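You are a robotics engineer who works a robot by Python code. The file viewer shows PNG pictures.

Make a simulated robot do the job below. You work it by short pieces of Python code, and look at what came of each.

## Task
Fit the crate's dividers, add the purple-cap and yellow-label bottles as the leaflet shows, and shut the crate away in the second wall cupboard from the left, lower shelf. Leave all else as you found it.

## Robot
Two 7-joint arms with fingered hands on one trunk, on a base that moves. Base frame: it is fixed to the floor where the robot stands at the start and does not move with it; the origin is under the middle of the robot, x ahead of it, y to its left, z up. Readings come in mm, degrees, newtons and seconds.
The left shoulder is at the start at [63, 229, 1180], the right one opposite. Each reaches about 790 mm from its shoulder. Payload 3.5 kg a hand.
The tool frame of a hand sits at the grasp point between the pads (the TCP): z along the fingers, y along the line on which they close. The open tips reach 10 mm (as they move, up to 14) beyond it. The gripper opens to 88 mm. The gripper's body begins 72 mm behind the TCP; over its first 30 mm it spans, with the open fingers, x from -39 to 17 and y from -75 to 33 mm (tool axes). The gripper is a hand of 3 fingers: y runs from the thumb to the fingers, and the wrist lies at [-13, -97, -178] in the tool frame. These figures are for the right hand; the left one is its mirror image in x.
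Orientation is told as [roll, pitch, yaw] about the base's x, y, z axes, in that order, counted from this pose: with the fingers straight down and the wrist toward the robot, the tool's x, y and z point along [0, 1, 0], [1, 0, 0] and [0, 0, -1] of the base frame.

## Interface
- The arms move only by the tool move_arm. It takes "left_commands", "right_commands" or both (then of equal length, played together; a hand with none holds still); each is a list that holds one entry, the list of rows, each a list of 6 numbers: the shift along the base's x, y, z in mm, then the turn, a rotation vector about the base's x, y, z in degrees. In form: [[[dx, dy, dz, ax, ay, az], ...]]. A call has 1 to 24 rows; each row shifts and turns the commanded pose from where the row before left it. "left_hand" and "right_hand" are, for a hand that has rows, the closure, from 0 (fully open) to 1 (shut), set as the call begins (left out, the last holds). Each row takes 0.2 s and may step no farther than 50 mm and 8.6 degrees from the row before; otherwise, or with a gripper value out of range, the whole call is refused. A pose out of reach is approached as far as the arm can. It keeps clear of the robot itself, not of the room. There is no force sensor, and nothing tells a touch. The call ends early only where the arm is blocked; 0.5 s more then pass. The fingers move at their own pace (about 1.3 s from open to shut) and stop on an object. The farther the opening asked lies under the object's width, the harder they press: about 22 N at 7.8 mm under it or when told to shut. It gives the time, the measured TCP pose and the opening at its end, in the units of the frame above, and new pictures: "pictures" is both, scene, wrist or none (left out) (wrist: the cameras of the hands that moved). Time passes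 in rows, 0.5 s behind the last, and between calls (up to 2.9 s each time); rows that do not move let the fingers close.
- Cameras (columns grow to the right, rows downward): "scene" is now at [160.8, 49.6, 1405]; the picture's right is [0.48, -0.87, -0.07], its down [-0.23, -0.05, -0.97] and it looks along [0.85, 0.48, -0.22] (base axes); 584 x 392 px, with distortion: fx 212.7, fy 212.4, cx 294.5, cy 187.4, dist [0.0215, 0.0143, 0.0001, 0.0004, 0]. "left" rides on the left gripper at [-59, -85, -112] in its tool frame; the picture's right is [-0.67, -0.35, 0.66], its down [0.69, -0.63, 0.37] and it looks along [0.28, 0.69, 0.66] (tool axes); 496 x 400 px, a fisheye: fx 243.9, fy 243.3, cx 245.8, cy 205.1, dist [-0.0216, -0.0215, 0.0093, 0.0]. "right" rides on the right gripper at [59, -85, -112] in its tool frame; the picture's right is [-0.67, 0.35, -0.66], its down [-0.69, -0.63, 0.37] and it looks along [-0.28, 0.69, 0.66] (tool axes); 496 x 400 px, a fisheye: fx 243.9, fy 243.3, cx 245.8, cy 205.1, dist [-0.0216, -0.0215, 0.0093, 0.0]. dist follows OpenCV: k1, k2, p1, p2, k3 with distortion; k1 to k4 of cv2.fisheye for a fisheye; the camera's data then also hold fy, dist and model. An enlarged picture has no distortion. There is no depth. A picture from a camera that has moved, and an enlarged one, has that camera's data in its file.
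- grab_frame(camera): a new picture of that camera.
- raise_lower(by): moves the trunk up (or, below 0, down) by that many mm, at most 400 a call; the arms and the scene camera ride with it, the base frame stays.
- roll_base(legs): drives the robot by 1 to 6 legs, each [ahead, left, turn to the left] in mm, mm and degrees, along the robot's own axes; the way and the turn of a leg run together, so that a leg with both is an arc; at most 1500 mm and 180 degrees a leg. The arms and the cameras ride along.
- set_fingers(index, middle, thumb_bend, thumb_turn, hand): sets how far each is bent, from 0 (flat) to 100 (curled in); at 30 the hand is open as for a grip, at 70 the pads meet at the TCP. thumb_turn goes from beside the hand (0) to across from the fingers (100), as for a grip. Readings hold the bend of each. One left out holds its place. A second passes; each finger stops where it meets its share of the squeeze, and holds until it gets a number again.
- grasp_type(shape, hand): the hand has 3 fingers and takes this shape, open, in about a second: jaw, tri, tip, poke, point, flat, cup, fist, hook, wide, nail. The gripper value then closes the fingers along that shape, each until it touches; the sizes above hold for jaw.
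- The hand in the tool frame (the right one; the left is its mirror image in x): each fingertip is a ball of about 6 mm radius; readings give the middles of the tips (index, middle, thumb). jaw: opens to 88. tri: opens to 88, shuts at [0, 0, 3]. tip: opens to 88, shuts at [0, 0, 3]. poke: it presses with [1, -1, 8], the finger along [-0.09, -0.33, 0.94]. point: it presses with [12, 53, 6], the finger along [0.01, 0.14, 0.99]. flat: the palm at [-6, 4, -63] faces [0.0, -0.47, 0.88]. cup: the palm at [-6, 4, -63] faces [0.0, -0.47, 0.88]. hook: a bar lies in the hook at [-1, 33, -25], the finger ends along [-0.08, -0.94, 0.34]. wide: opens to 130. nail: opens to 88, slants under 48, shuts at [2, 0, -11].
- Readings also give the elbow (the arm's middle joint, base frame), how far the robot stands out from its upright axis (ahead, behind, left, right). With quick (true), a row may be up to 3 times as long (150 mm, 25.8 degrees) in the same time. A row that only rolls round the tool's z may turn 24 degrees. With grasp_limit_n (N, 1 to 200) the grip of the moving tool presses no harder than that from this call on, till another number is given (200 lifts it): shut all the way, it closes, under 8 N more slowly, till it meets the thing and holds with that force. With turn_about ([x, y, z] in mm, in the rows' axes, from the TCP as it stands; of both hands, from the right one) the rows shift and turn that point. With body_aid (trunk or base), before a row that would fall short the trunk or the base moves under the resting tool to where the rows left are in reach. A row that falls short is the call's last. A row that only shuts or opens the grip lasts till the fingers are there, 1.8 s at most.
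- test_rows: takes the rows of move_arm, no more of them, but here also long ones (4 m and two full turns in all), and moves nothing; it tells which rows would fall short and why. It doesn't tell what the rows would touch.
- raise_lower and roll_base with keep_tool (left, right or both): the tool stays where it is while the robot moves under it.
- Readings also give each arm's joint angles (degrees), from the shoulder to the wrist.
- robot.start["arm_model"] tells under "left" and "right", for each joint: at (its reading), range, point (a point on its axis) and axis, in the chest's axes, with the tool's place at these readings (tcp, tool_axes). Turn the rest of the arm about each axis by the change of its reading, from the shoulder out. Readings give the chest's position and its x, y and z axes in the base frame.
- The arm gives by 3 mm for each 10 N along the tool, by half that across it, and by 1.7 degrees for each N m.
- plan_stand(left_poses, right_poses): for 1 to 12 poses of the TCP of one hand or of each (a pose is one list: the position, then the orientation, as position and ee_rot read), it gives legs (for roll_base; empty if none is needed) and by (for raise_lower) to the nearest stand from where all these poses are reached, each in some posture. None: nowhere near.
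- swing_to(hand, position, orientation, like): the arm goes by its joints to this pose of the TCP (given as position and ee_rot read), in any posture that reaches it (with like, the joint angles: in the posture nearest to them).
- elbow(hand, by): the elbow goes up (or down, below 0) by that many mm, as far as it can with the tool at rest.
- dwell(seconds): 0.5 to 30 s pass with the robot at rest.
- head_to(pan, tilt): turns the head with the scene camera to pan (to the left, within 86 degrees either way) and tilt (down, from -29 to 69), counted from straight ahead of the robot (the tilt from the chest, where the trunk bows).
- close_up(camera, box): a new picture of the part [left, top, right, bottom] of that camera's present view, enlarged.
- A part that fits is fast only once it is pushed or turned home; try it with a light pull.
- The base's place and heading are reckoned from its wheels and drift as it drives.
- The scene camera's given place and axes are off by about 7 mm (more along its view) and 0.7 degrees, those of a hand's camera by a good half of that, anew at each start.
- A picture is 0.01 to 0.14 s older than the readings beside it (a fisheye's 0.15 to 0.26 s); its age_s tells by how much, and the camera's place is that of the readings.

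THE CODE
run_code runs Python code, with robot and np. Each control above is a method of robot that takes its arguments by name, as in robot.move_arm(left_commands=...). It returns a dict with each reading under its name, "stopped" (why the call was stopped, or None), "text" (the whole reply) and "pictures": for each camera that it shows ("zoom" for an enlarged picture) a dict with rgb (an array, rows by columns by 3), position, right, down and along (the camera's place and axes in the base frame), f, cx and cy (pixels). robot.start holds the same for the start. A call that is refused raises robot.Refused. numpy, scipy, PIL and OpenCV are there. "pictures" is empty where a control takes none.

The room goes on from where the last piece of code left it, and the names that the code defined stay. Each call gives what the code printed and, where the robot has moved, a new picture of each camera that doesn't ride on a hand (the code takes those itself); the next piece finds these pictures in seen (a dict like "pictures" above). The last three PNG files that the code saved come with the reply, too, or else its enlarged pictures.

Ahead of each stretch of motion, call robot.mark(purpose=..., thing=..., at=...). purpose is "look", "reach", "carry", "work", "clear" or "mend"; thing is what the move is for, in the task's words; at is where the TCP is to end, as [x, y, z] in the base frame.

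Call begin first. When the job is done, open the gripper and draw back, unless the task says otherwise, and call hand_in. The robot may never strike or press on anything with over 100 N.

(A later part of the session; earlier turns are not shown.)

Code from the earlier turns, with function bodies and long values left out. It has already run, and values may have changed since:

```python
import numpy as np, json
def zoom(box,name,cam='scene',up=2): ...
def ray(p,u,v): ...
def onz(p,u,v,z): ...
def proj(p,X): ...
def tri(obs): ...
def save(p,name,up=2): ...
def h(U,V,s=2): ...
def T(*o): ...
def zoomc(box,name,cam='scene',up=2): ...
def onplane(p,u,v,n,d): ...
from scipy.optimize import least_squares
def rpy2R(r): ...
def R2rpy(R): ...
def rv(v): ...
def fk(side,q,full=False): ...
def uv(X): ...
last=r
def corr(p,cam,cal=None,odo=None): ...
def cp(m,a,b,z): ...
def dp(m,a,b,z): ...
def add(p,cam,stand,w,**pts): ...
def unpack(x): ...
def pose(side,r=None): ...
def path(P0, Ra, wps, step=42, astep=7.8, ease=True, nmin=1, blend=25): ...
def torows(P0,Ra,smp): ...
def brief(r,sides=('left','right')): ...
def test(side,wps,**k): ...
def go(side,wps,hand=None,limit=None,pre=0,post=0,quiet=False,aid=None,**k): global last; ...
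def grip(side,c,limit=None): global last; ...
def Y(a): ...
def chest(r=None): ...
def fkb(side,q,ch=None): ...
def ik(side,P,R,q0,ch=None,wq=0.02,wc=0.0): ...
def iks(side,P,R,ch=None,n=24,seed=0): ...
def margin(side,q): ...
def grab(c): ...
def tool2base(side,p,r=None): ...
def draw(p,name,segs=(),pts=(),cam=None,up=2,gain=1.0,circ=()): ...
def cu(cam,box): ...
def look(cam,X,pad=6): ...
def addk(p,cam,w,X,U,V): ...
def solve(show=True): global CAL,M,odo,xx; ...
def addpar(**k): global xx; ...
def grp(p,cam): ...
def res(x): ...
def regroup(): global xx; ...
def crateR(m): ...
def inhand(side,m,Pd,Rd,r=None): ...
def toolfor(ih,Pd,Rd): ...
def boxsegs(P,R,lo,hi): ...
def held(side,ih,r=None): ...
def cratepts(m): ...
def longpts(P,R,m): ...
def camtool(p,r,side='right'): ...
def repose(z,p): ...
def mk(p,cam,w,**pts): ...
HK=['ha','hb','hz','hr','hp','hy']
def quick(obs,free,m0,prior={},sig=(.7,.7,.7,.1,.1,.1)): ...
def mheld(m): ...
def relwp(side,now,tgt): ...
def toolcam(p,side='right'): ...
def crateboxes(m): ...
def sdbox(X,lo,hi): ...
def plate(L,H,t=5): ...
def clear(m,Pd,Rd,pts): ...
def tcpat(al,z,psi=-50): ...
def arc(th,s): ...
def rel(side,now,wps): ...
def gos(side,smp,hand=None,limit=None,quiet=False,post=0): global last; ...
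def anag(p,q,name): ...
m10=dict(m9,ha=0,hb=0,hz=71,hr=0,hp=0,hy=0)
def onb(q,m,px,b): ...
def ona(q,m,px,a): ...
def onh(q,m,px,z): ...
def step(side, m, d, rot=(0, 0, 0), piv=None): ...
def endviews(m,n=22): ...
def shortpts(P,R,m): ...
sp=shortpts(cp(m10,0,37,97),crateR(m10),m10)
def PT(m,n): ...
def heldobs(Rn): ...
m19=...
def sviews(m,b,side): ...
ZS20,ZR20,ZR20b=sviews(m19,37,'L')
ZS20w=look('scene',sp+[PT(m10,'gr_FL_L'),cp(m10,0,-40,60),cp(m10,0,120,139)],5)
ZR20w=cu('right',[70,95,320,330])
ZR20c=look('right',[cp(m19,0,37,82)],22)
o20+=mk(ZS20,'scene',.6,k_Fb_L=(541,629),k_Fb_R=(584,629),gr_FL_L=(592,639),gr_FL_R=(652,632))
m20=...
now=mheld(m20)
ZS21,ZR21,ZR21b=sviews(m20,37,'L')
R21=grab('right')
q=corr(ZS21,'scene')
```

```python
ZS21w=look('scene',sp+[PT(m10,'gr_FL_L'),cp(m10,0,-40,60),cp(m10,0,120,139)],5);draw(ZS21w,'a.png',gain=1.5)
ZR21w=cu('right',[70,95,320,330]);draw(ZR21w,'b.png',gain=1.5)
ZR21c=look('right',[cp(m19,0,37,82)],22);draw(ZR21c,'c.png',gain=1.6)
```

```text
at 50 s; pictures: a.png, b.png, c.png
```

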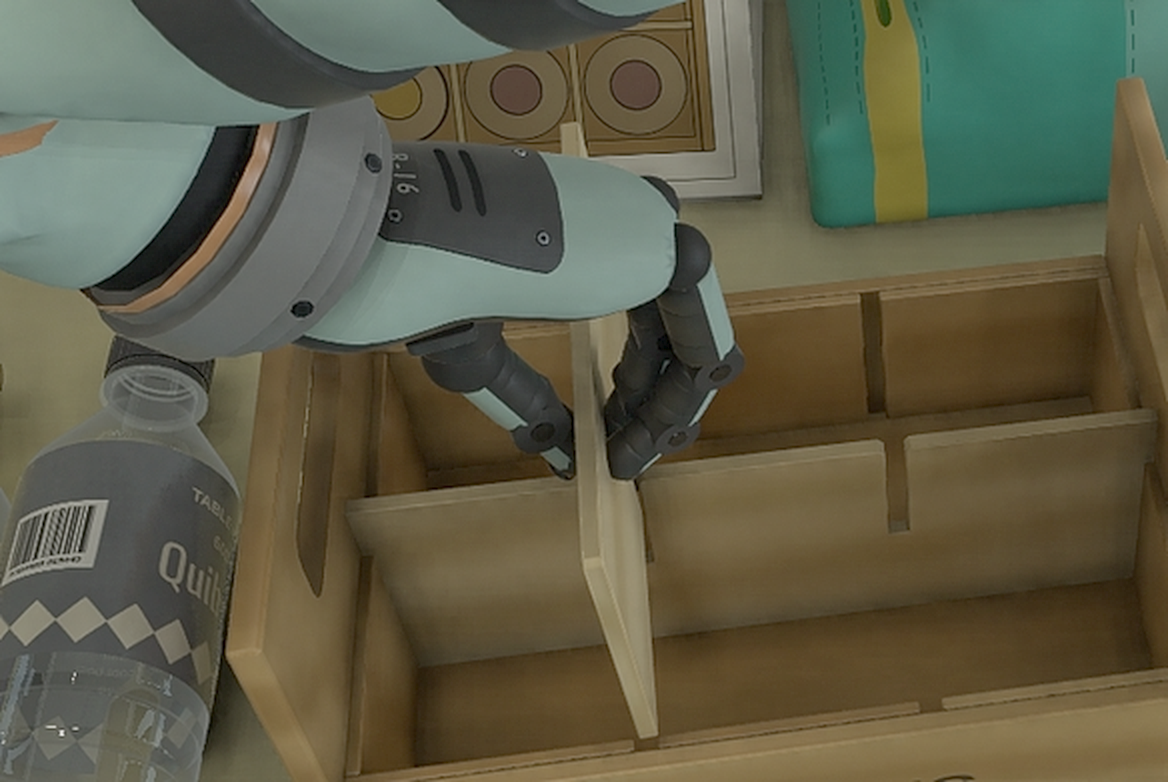

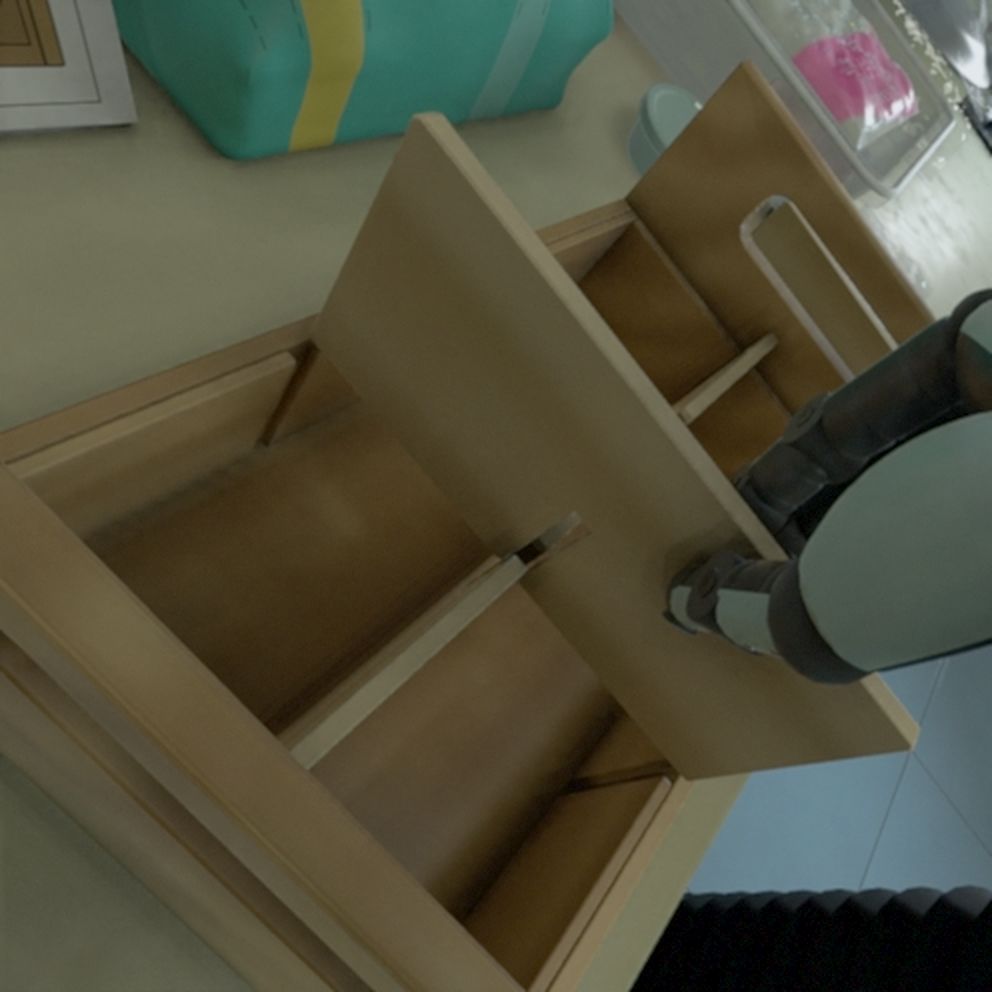

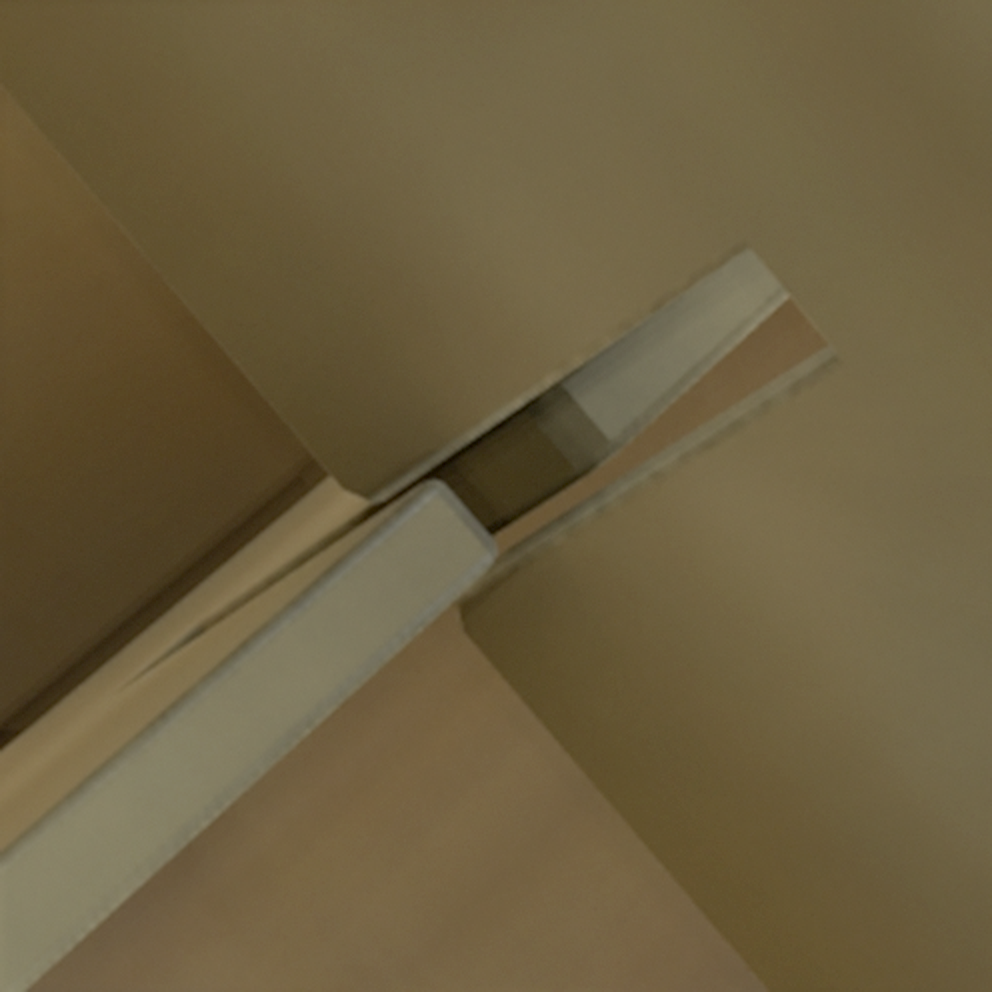

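```python
o21=mk(ZS21w,'scene',1,k_Bt_L=(560,124),k_Bt_R=(580,123),gr_FR_L=(918,703),gr_FR_R=(942,700),gr_BR_L=(861,299),gr_BR_R=(880,297),top_FL_o=(226,655),top_FL_i=(260,652),top_BR_i=(1117,80),top_BR_o=(1143,78))
o21+=mk(ZR21w,'right',.8,k_Bt_L=(414,117),k_Ft_L=(911,750))+mk(ZR21c,'right',.25,k_Bs_L=(745,243),k_Fs_L=(840,360))
o21+=mk(ZR21,'right',.3,k_Bb_L=(532,413),gr_BL_L=(467,546),gr_BL_R=(585,497))+mk(ZR21b,'right',.3,k_Fb_L=(590,522),gr_FL_L=(468,495))
o21+=mk(ZS21,'scene',.7,k_Fb_L=(607,634),k_Fb_R=(652,629),gr_FL_L=(592,638),gr_FL_R=(654,629),k_Ft_L=(471,214),k_Ft_R=(521,210))
m21=quick(o21,HK+['cx','cy','z0','yaw','Ls','Wi'],dict(m20,hb=36,hy=0),prior=dict(cx=1,cy=1,z0=1,yaw=.3,Ls=.7,Wi=.7),sig=(1.2,1.2,1.2,.12,.12,.12))
for n in('k_Fb_L','k_Bb_L'): print(n,(PT(m21,n)-cp(m21,0,0,0))@crateR(m21))
```

```text
{'ha': (-0.84, 0.31), 'hb': (35.34, 0.29), 'hz': (71.79, 0.56), 'hr': (-2.13, 0.22), 'hp': (-0.03, 0.27), 'hy': (-0.24, 0.23), 'cx': (908.46, 0.75), 'cy': (240.23, 0.73), 'z0': (820.1, 0.77), 'yaw': (14.85, 0.13), 'Ls': (148.99, 0.58), 'Wi': (144.05, 0.45)}
rms 2.15 [('scene', 'k_Bt_L', [9.5, -1.5]), ('scene', 'k_Bt_R', [8.5, -2.2]), ('right', 'k_Fb_L', [0.9, -3.6]), ('scene', 'k_Ft_L', [-1.1, 2.6])]
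k_Fb_L [-75.3  38.2  71.6]
k_Bb_L [73.7 37.5 71.8]
at 50 s; pictures: none, as the robot has not moved
```

```python
import scipy.optimize as so
_ls=least_squares
def least_squares(f,x,**k):
    if LIN: k.pop('loss',None)
    return _ls(f,x,**k)
LIN=True
m21=quick(o21,HK+['cx','cy','z0','yaw','Ls','Wi'],dict(m20,hb=36,hy=1,ha=-2),prior=dict(cx=1,cy=1,z0=1,yaw=.3,Ls=.7,Wi=.7),sig=(1.5,1.5,1.5,.2,.2,.2))
for n in('k_Fb_L','k_Bb_L','k_Bt_L','k_Ft_L'): print(n,(PT(m21,n)-cp(m21,0,0,0))@crateR(m21))
LIN=False
q=corr(ZS21w,'scene');print([ona(q,m21,px,74) for px in[(560,124),(580,123)]])
q=corr(ZS20w,'scene');print([ona(q,m21,px,74) for px in[(643,118),(662,118)]],(PT(m20,'k_Bt_L')-cp(m21,0,0,0))@crateR(m21))
draw(ZS21w,'a.png',cam='scene',pts=[PT(m21,n) for n in('k_Fb_L','k_Bb_L','k_Bt_L','k_Ft_L','k_Fb_R','k_Bb_R','k_Bt_R','k_Ft_R')]+cratepts(m21),gain=1.5);
```

```text
{'ha': (-1.15, 0.2), 'hb': (36.11, 0.19), 'hz': (72.71, 0.32), 'hr': (-2.28, 0.17), 'hp': (-0.35, 0.14), 'hy': (0.36, 0.12), 'cx': (909.02, 0.77), 'cy': (239.77, 0.79), 'z0': (820.44, 0.77), 'yaw': (14.81, 0.14), 'Ls': (148.59, 0.36), 'Wi': (144.09, 0.31)}
rms 1.65 [('scene', 'k_Bt_L', [4.1, -1.7]), ('scene', 'k_Bt_R', [3.2, -2.6]), ('scene', 'gr_BR_L', [-1.2, 1.9]), ('scene', 'top_BR_o', [-2.1, -1.2]), ('right', 'k_Ft_L', [2.2, -0.2]), ('right', 'k_Bs_L', [0.6, 2.7]), ('right', 'k_Bb_L', [-1.8, 2.5]), ('right', 'gr_BL_L', [1.7, -2.0]), ('right', 'k_Fb_L', [1.1, -3.5]), ('right', 'gr_FL_L', [-2.2, 1.4]), ('scene', 'k_Fb_R', [0.4, -2.4]), ('scene', 'k_Ft_L', [-1.9, 2.7])]
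k_Fb_L [-75.5  38.1  72.2]
k_Bb_L [73.1 39.1 73. ]
k_Bt_L [ 72.6  42.2 150. ]
k_Ft_L [-75.9  41.2 149.1]
[array([ 74. ,  45.2, 146.8]), array([ 74. ,  39.9, 146.5])]
[array([ 74. ,  22.8, 146.2]), array([ 74. ,  17.7, 145.5])] [ 73.9  22.5 146.6]
at 50 s; pictures: a.png
```

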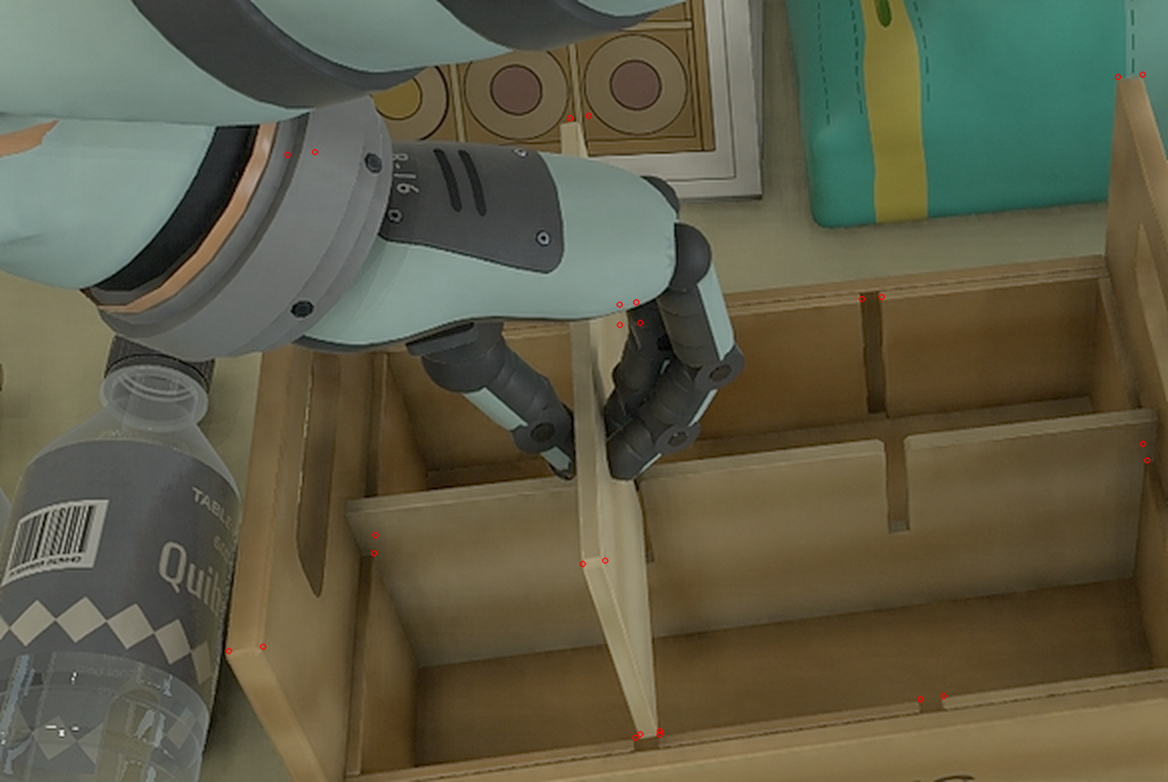

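```python
ZS22,ZR22,ZR22b=sviews(m20,37,'L');R22=grab('right')
print(np.abs(R22['rgb'].astype(int)-R21['rgb']).mean(),R22['position'],R21['position'])
```

```text
1.3325504032258064 [ 887.   374.6 1062.6] [ 887.   374.6 1062.6]
at 50 s; pictures: a.png, b.png, c.png
```

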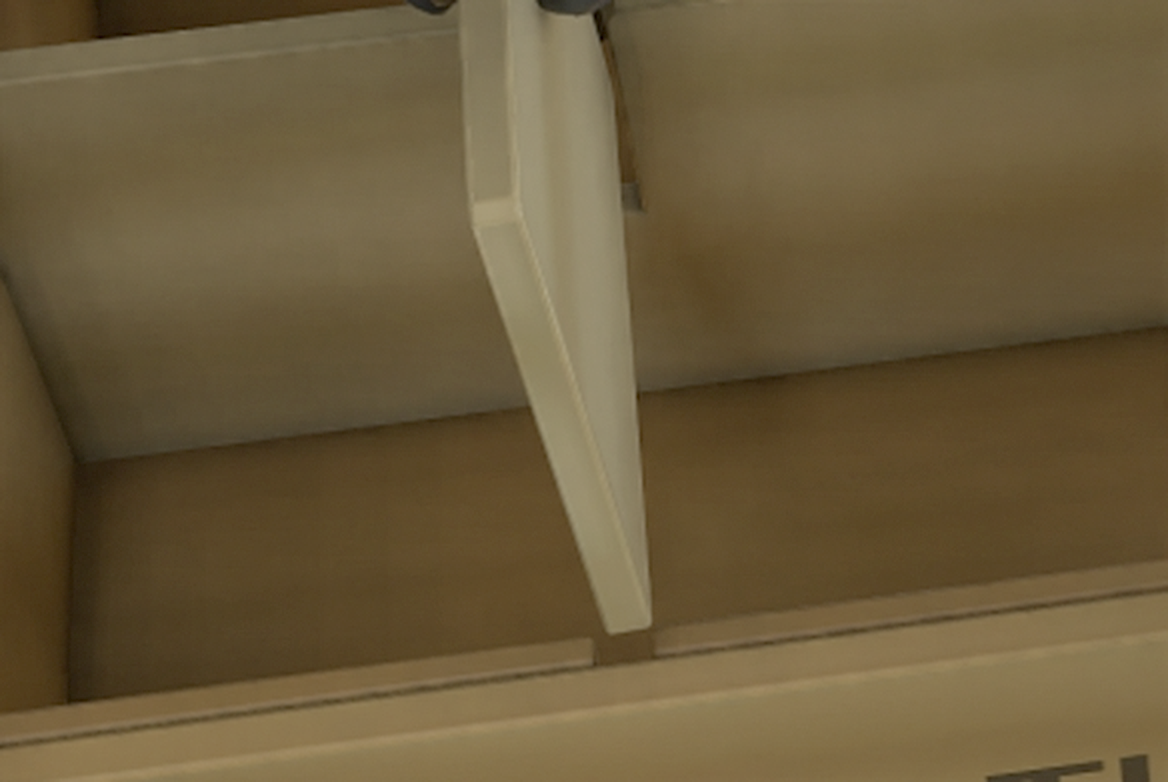

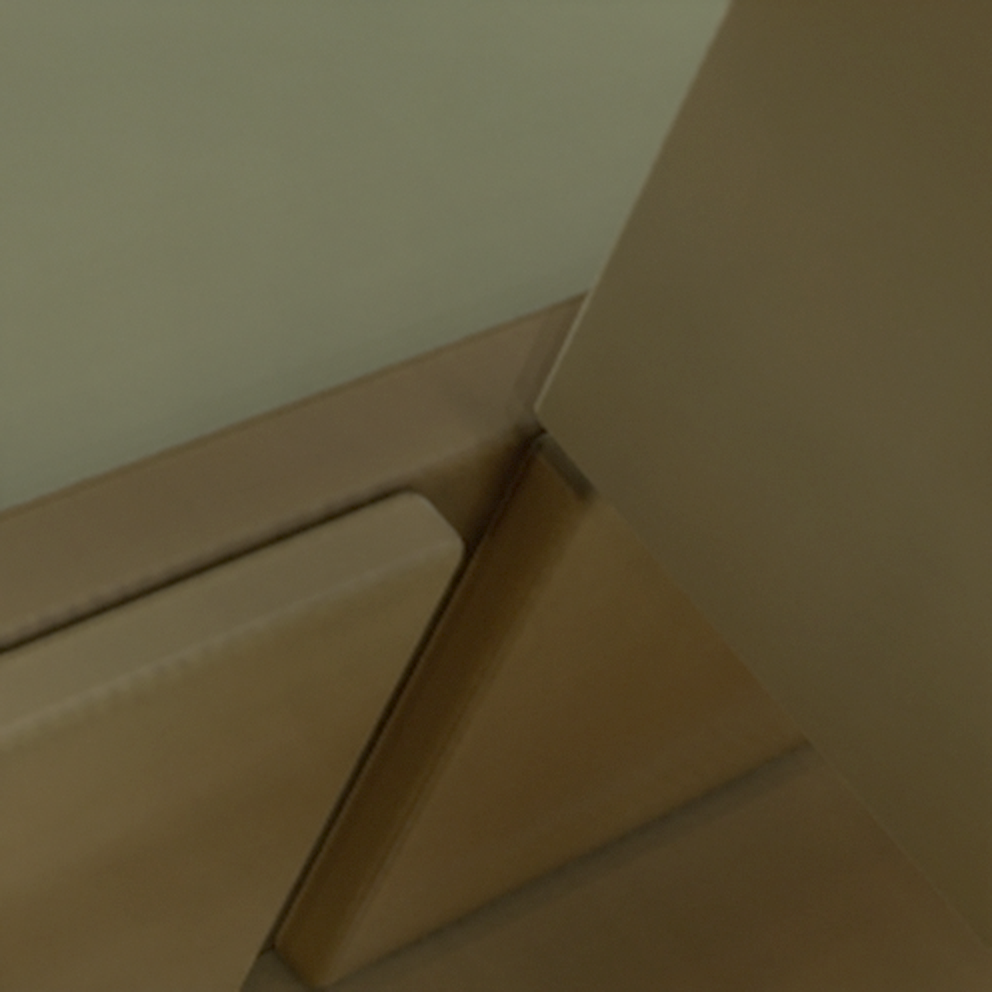

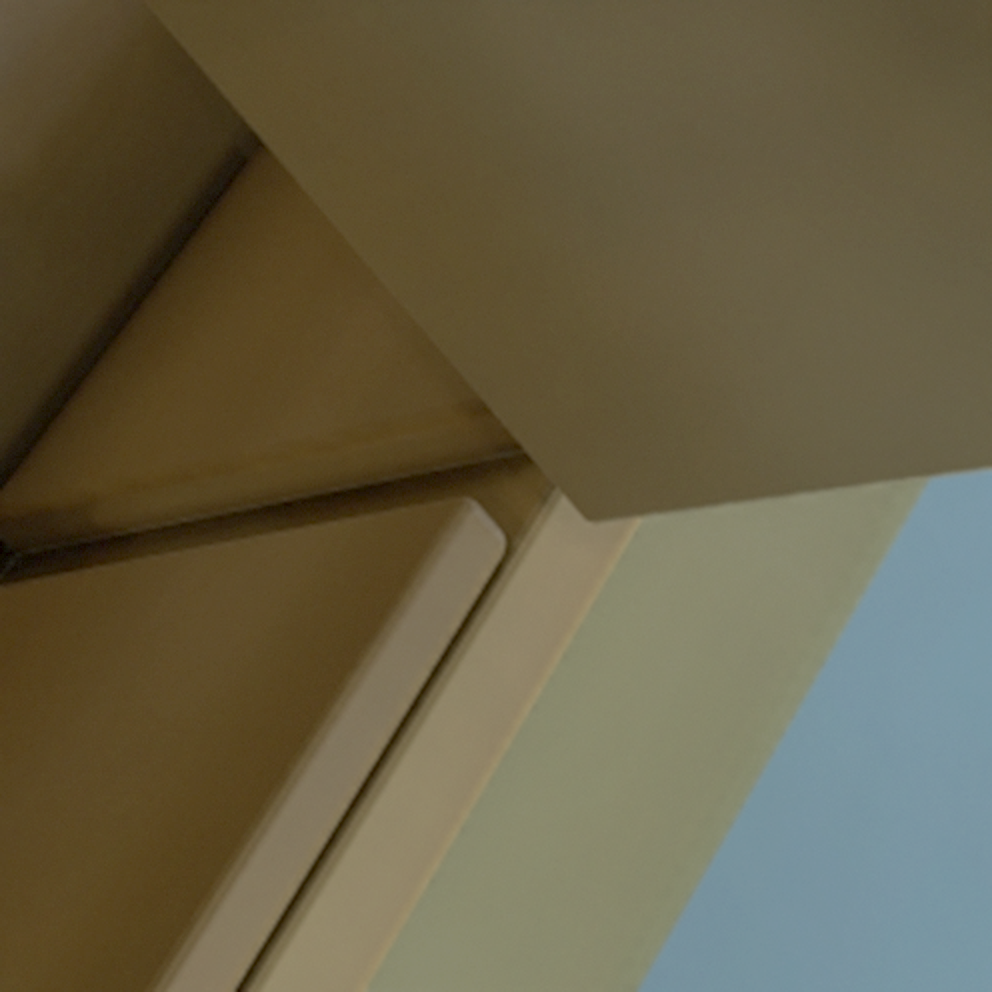

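```python
def T2(m,*o):
    X,e=tri([(corr(p,c),*h(U,V)) for p,c,U,V in o]);return (X-cp(m,0,0,0))@crateR(m),e
print('Fb',T2(m20,(ZS21,'scene',607,634),(ZR21b,'right',590,522)))
print('groove in',T2(m20,(ZS21,'scene',592,638),(ZR21b,'right',468,495)))
print('groove wall',T2(m20,(ZS21,'scene',594,666),(ZR21b,'right',508,541)))
print('Ft',T2(m20,(ZS21,'scene',471,214),(ZR21w,'right',911,750)))
print('Bt',T2(m20,(ZS21w,'scene',560,124),(ZR21w,'right',414,117)))
print('BR top',T2(m20,(ZS21w,'scene',1117,80),(ZR21w,'right',742,65)))
print('long top R',T2(m20,(ZS21w,'scene',1156,420),(ZR21w,'right',778,343)))
print('20: Fb',T2(m20,(ZS20,'scene',541,629),(ZR20b,'right',527,605)),'Bt',T2(m20,(ZS20w,'scene',643,118),(ZR20w,'right',406,117)),'Ft',T2(m20,(ZS20w,'scene',558,563),(ZR20w,'right',913,745)))
Zt=look('scene',[PT(m21,'k_Bt_L')],14);draw(Zt,'a.png',gain=1.5)
Zt2=look('right',[PT(m21,'k_Bt_L')],20);draw(Zt2,'b.png',gain=1.5);
```

```text
Fb (array([-75.1,  38.2,  70.2]), [0.4, 0.4])
groove in (array([-71.5,  39.8,  64.3]), [0.3, 0.3])
groove wall (array([-74.9,  39.8,  64.3]), [0.3, 0.3])
Ft (array([-74.4,  40.9, 147.8]), [0.3, 0.3])
Bt (array([ 71.4,  44. , 151.6]), [1.0, 1.0])
BR top (array([  82.8, -113.5,  136.9]), [0.2, 0.2])
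long top R (array([  -1. , -111.5,   82. ]), [0.2, 0.2])
20: Fb (array([-73.7,  44.9,  70.8]), [0.3, 0.3]) Bt (array([ 74.4,  22.2, 147.2]), [0.2, 0.2]) Ft (array([-73.1,  46.6, 147.7]), [0.5, 0.5])
at 50 s; pictures: a.png, b.png
```

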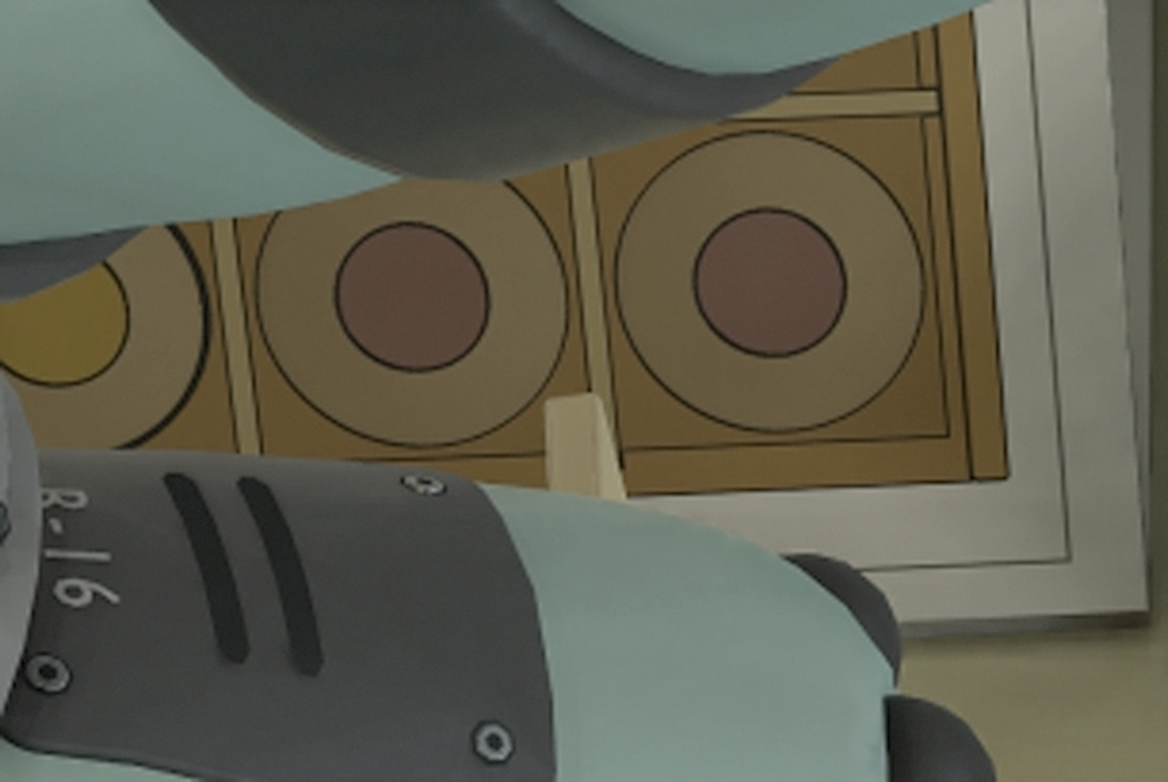

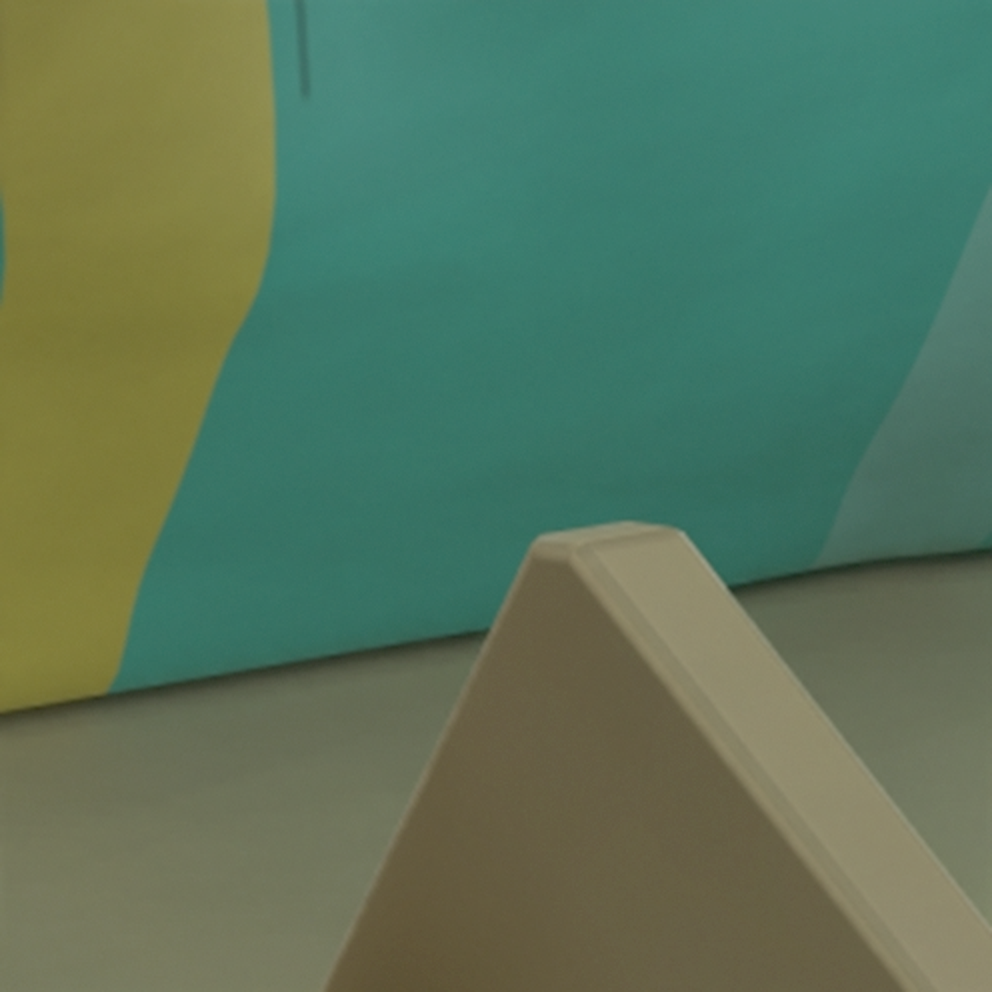

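```python
pv=cp(m20,-75,35.6,70)
gos('right',[step('right',m20,(.9,.9,z),(r_,0,y_),pv) for z,r_,y_ in[(-1,1,-.2),(-3,1.8,-.3),(-5.5,1.8,-.3),(-8,1.8,-.3)]])
ZS23,ZR23,ZR23b=sviews(m20,37,'L');R23=grab('right')
```

```text
t 51.5 stopped: None
  right [875.0, 266.8, 945.5] [1.7, -0.3, -65.0] gap 0.4 q [115.5, 9.8, -100.2, 70.8, -126.4, 127.4, -66.4] elb [796.8, 78.2, 1225.2]
  chest [435.1, 118.0, 1145.1] base [419.3, 117.3, 14.6]
at 51 s; pictures: scene, a.png, b.png, c.png
```

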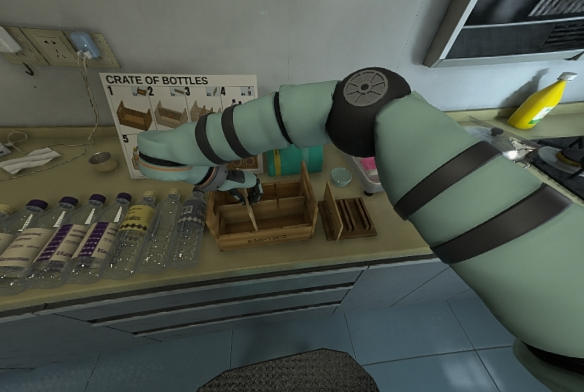

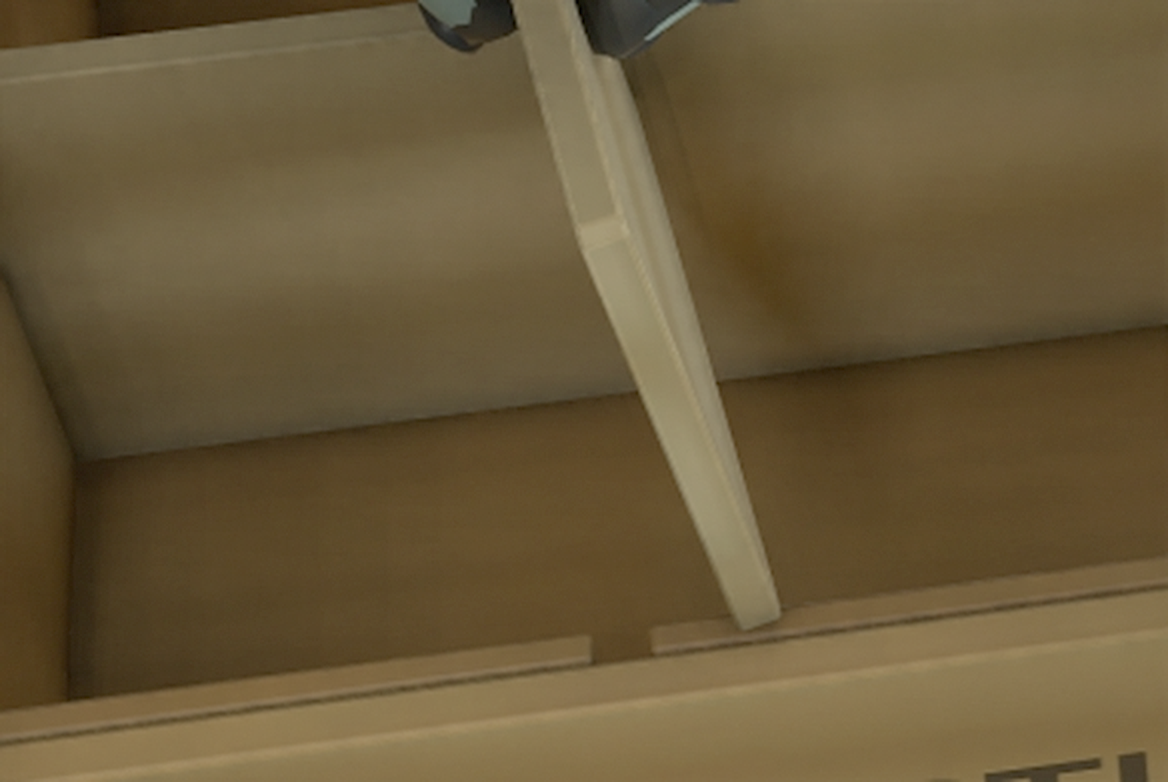

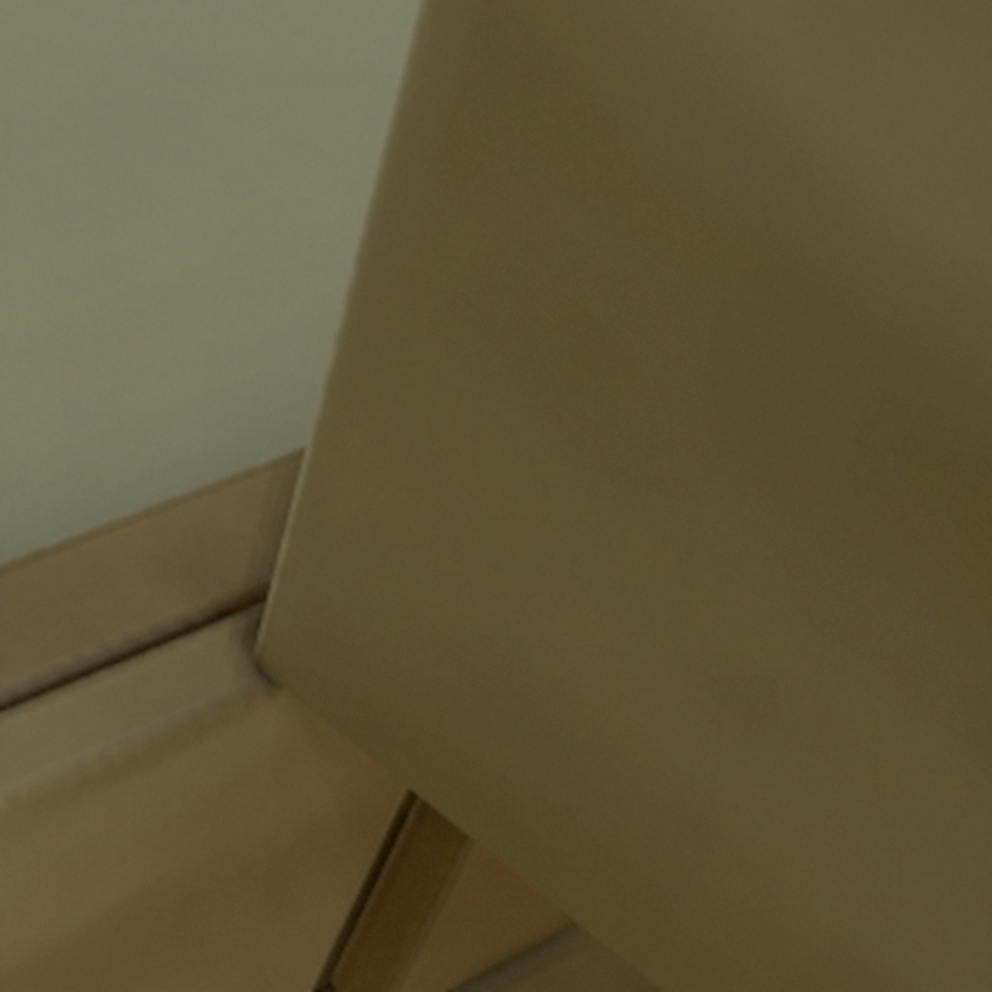

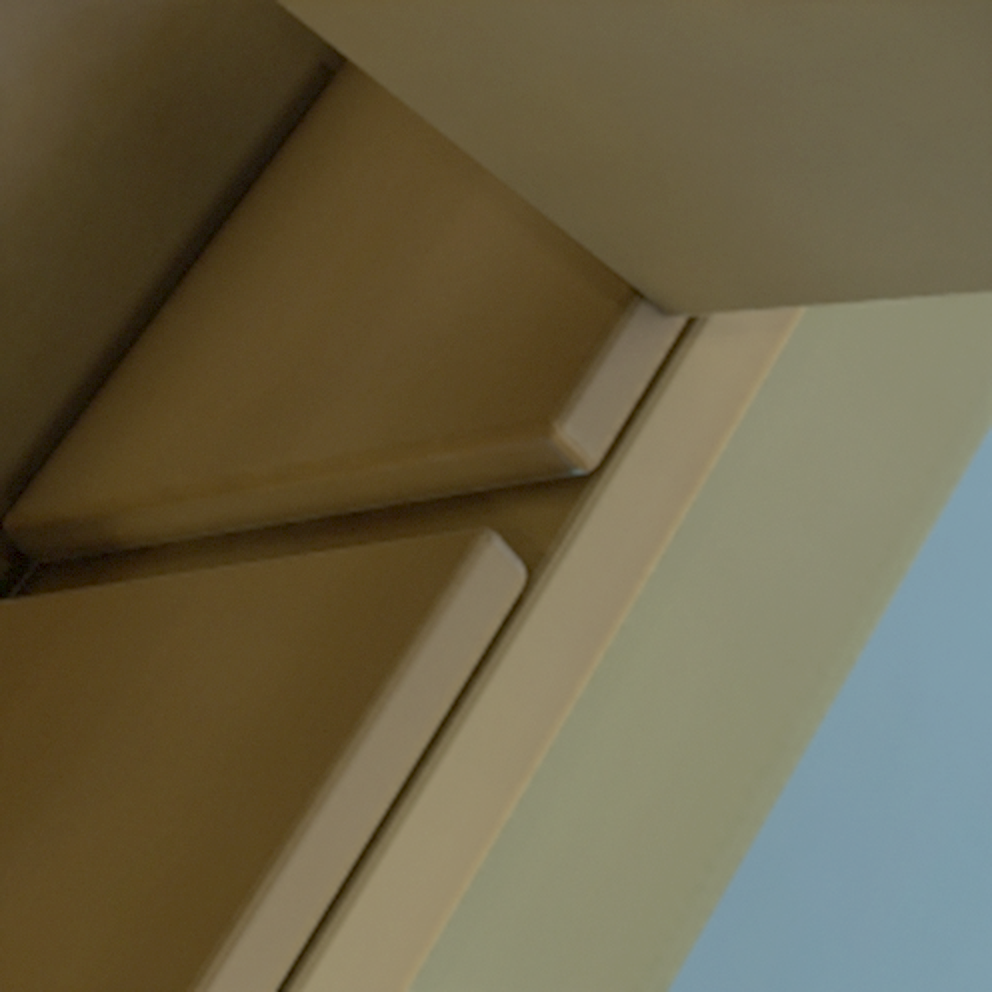

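```python
print(last['right_fingertips'])
q=corr(ZS23,'scene');print('F',[onh(q,m20,px,65.1) for px in[(742,631),(780,619)]],'groove',[onh(q,m20,px,65.1) for px in[(592,663),(654,655),(590,636),(652,627)]],'top',[ona(q,m20,px,-73) for px in[(580,238),(626,224)]])
q=corr(ZR23,'right');print('B',onh(q,m20,(255,657),65.1),'wall',onh(q,m20,(10,706),65.1),onh(q,m20,(262,600),65.1),'grooveR',ona(q,m20,(412,795),76),ona(q,m20,(330,980),76))
q=corr(ZR23b,'right');print('F',onh(q,m20,(672,318),65.1),'groove',[onh(q,m20,px,65.1) for px in[(528,575),(490,529),(597,470),(555,425)]])
ZS23w=look('scene',sp+[PT(m10,'gr_FL_L'),cp(m10,0,-40,60),cp(m10,0,120,139)],5);draw(ZS23w,'a.png',gain=1.5)
ZR23c=look('right',[cp(m19,0,37,82)],22);draw(ZR23c,'c.png',gain=1.6);
```

```text
[[6.4, 4.5, 2.0], [-7.2, 4.7, 2.0], [0.8, -6.7, 2.0]]
F [array([-74. ,  24. ,  65.1]), array([-73.2,  19.9,  65.1])] groove [array([-75.5,  40. ,  65.1]), array([-75.5,  33.4,  65.1]), array([-72.2,  40.1,  65.1]), array([-72.1,  33.5,  65.1])] top [array([-73. ,  31.5, 139.7]), array([-73. ,  26.9, 141. ])]
B [72.2 51.3 65.1] wall [74.4 60.6 65.1] [74.4 49.3 65.1] grooveR [76.  31.9 25. ] [76.  31.4 -0.8]
F [-75.8  23.9  65.1] groove [array([-76.5,  40.1,  65.1]), array([-73.3,  40. ,  65.1]), array([-76.7,  33.3,  65.1]), array([-73.3,  33.4,  65.1])]
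at 51 s; pictures: a.png, c.png
```

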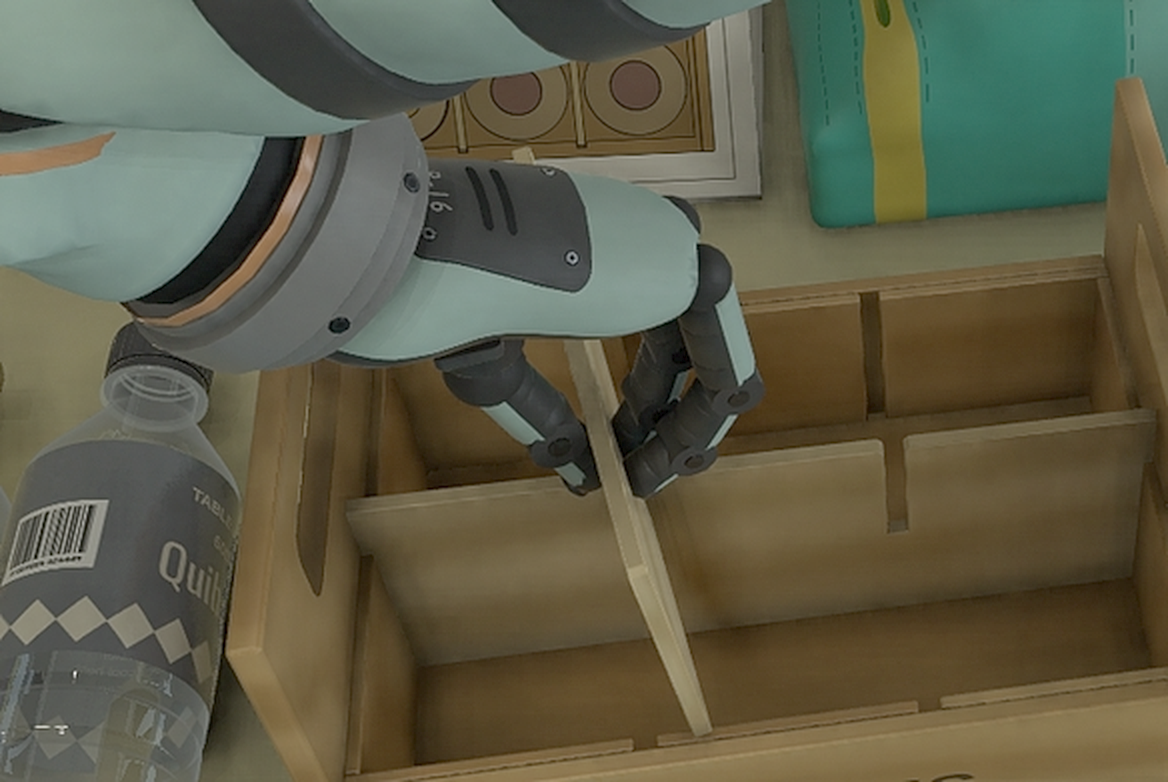

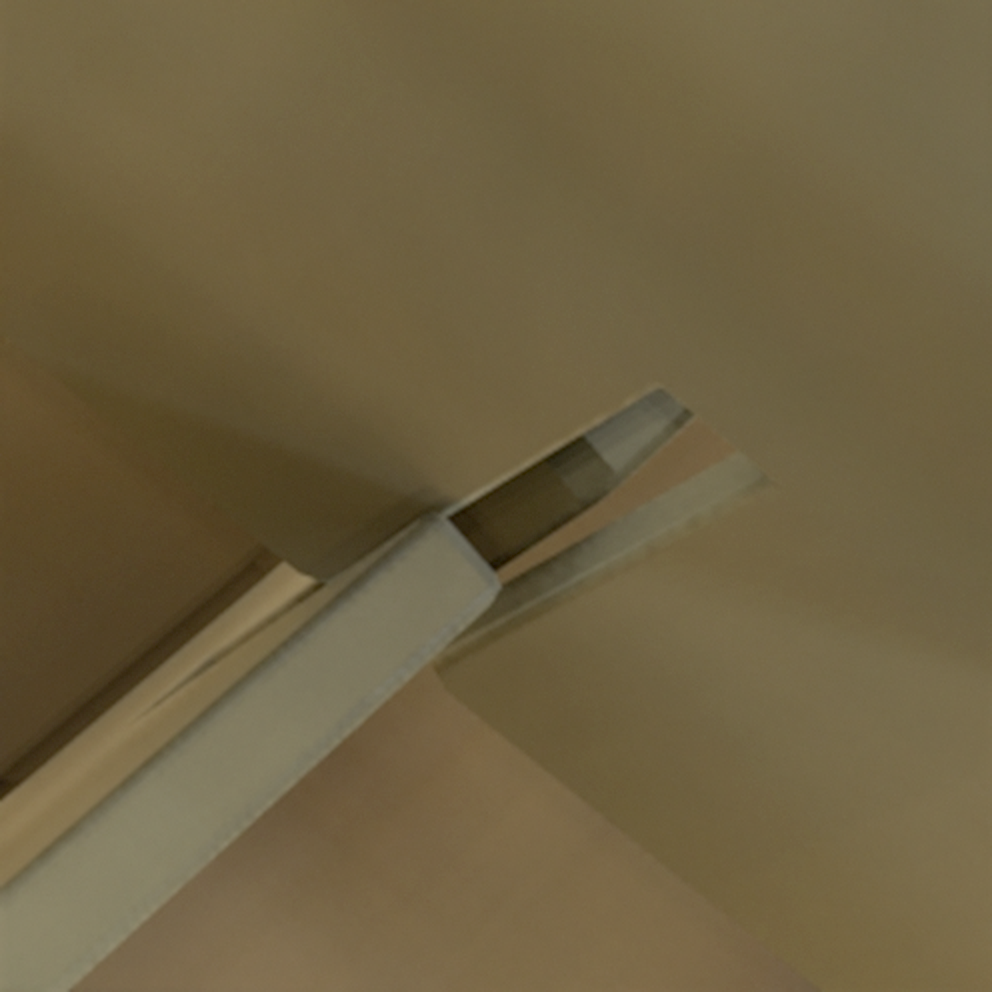

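```python
gos('right',[step('right',m20,d,(r_,0,y_)) for d,r_,y_ in[((.5,0,2),0,-1),((1,0,3),1,-4),((1.4,.2,3),2,-7.5),((1.6,.3,3),3,-10.3)]],post=2)
ZS24,ZR24,ZR24b=sviews(m20,37,'L');R24=grab('right')
ZS24w=look('scene',sp+[PT(m10,'gr_FL_L'),cp(m10,0,-40,60),cp(m10,0,120,139)],5);draw(ZS24w,'a.png',gain=1.5);print(last['right_fingertips'])
```

```text
t 53.5 stopped: None
  right [875.7, 269.0, 947.2] [1.8, 3.0, -75.5] gap 0.4 q [114.0, 10.1, -98.2, 67.0, -124.1, 129.6, -61.3] elb [799.0, 75.9, 1216.9]
  chest [436.8, 120.0, 1144.8] base [419.3, 117.3, 14.6]
[[5.8, 4.2, 3.5], [-6.2, 5.4, 3.0], [0.9, -6.7, 2.4]]
at 53 s; pictures: scene, b.png, c.png, a.png
```

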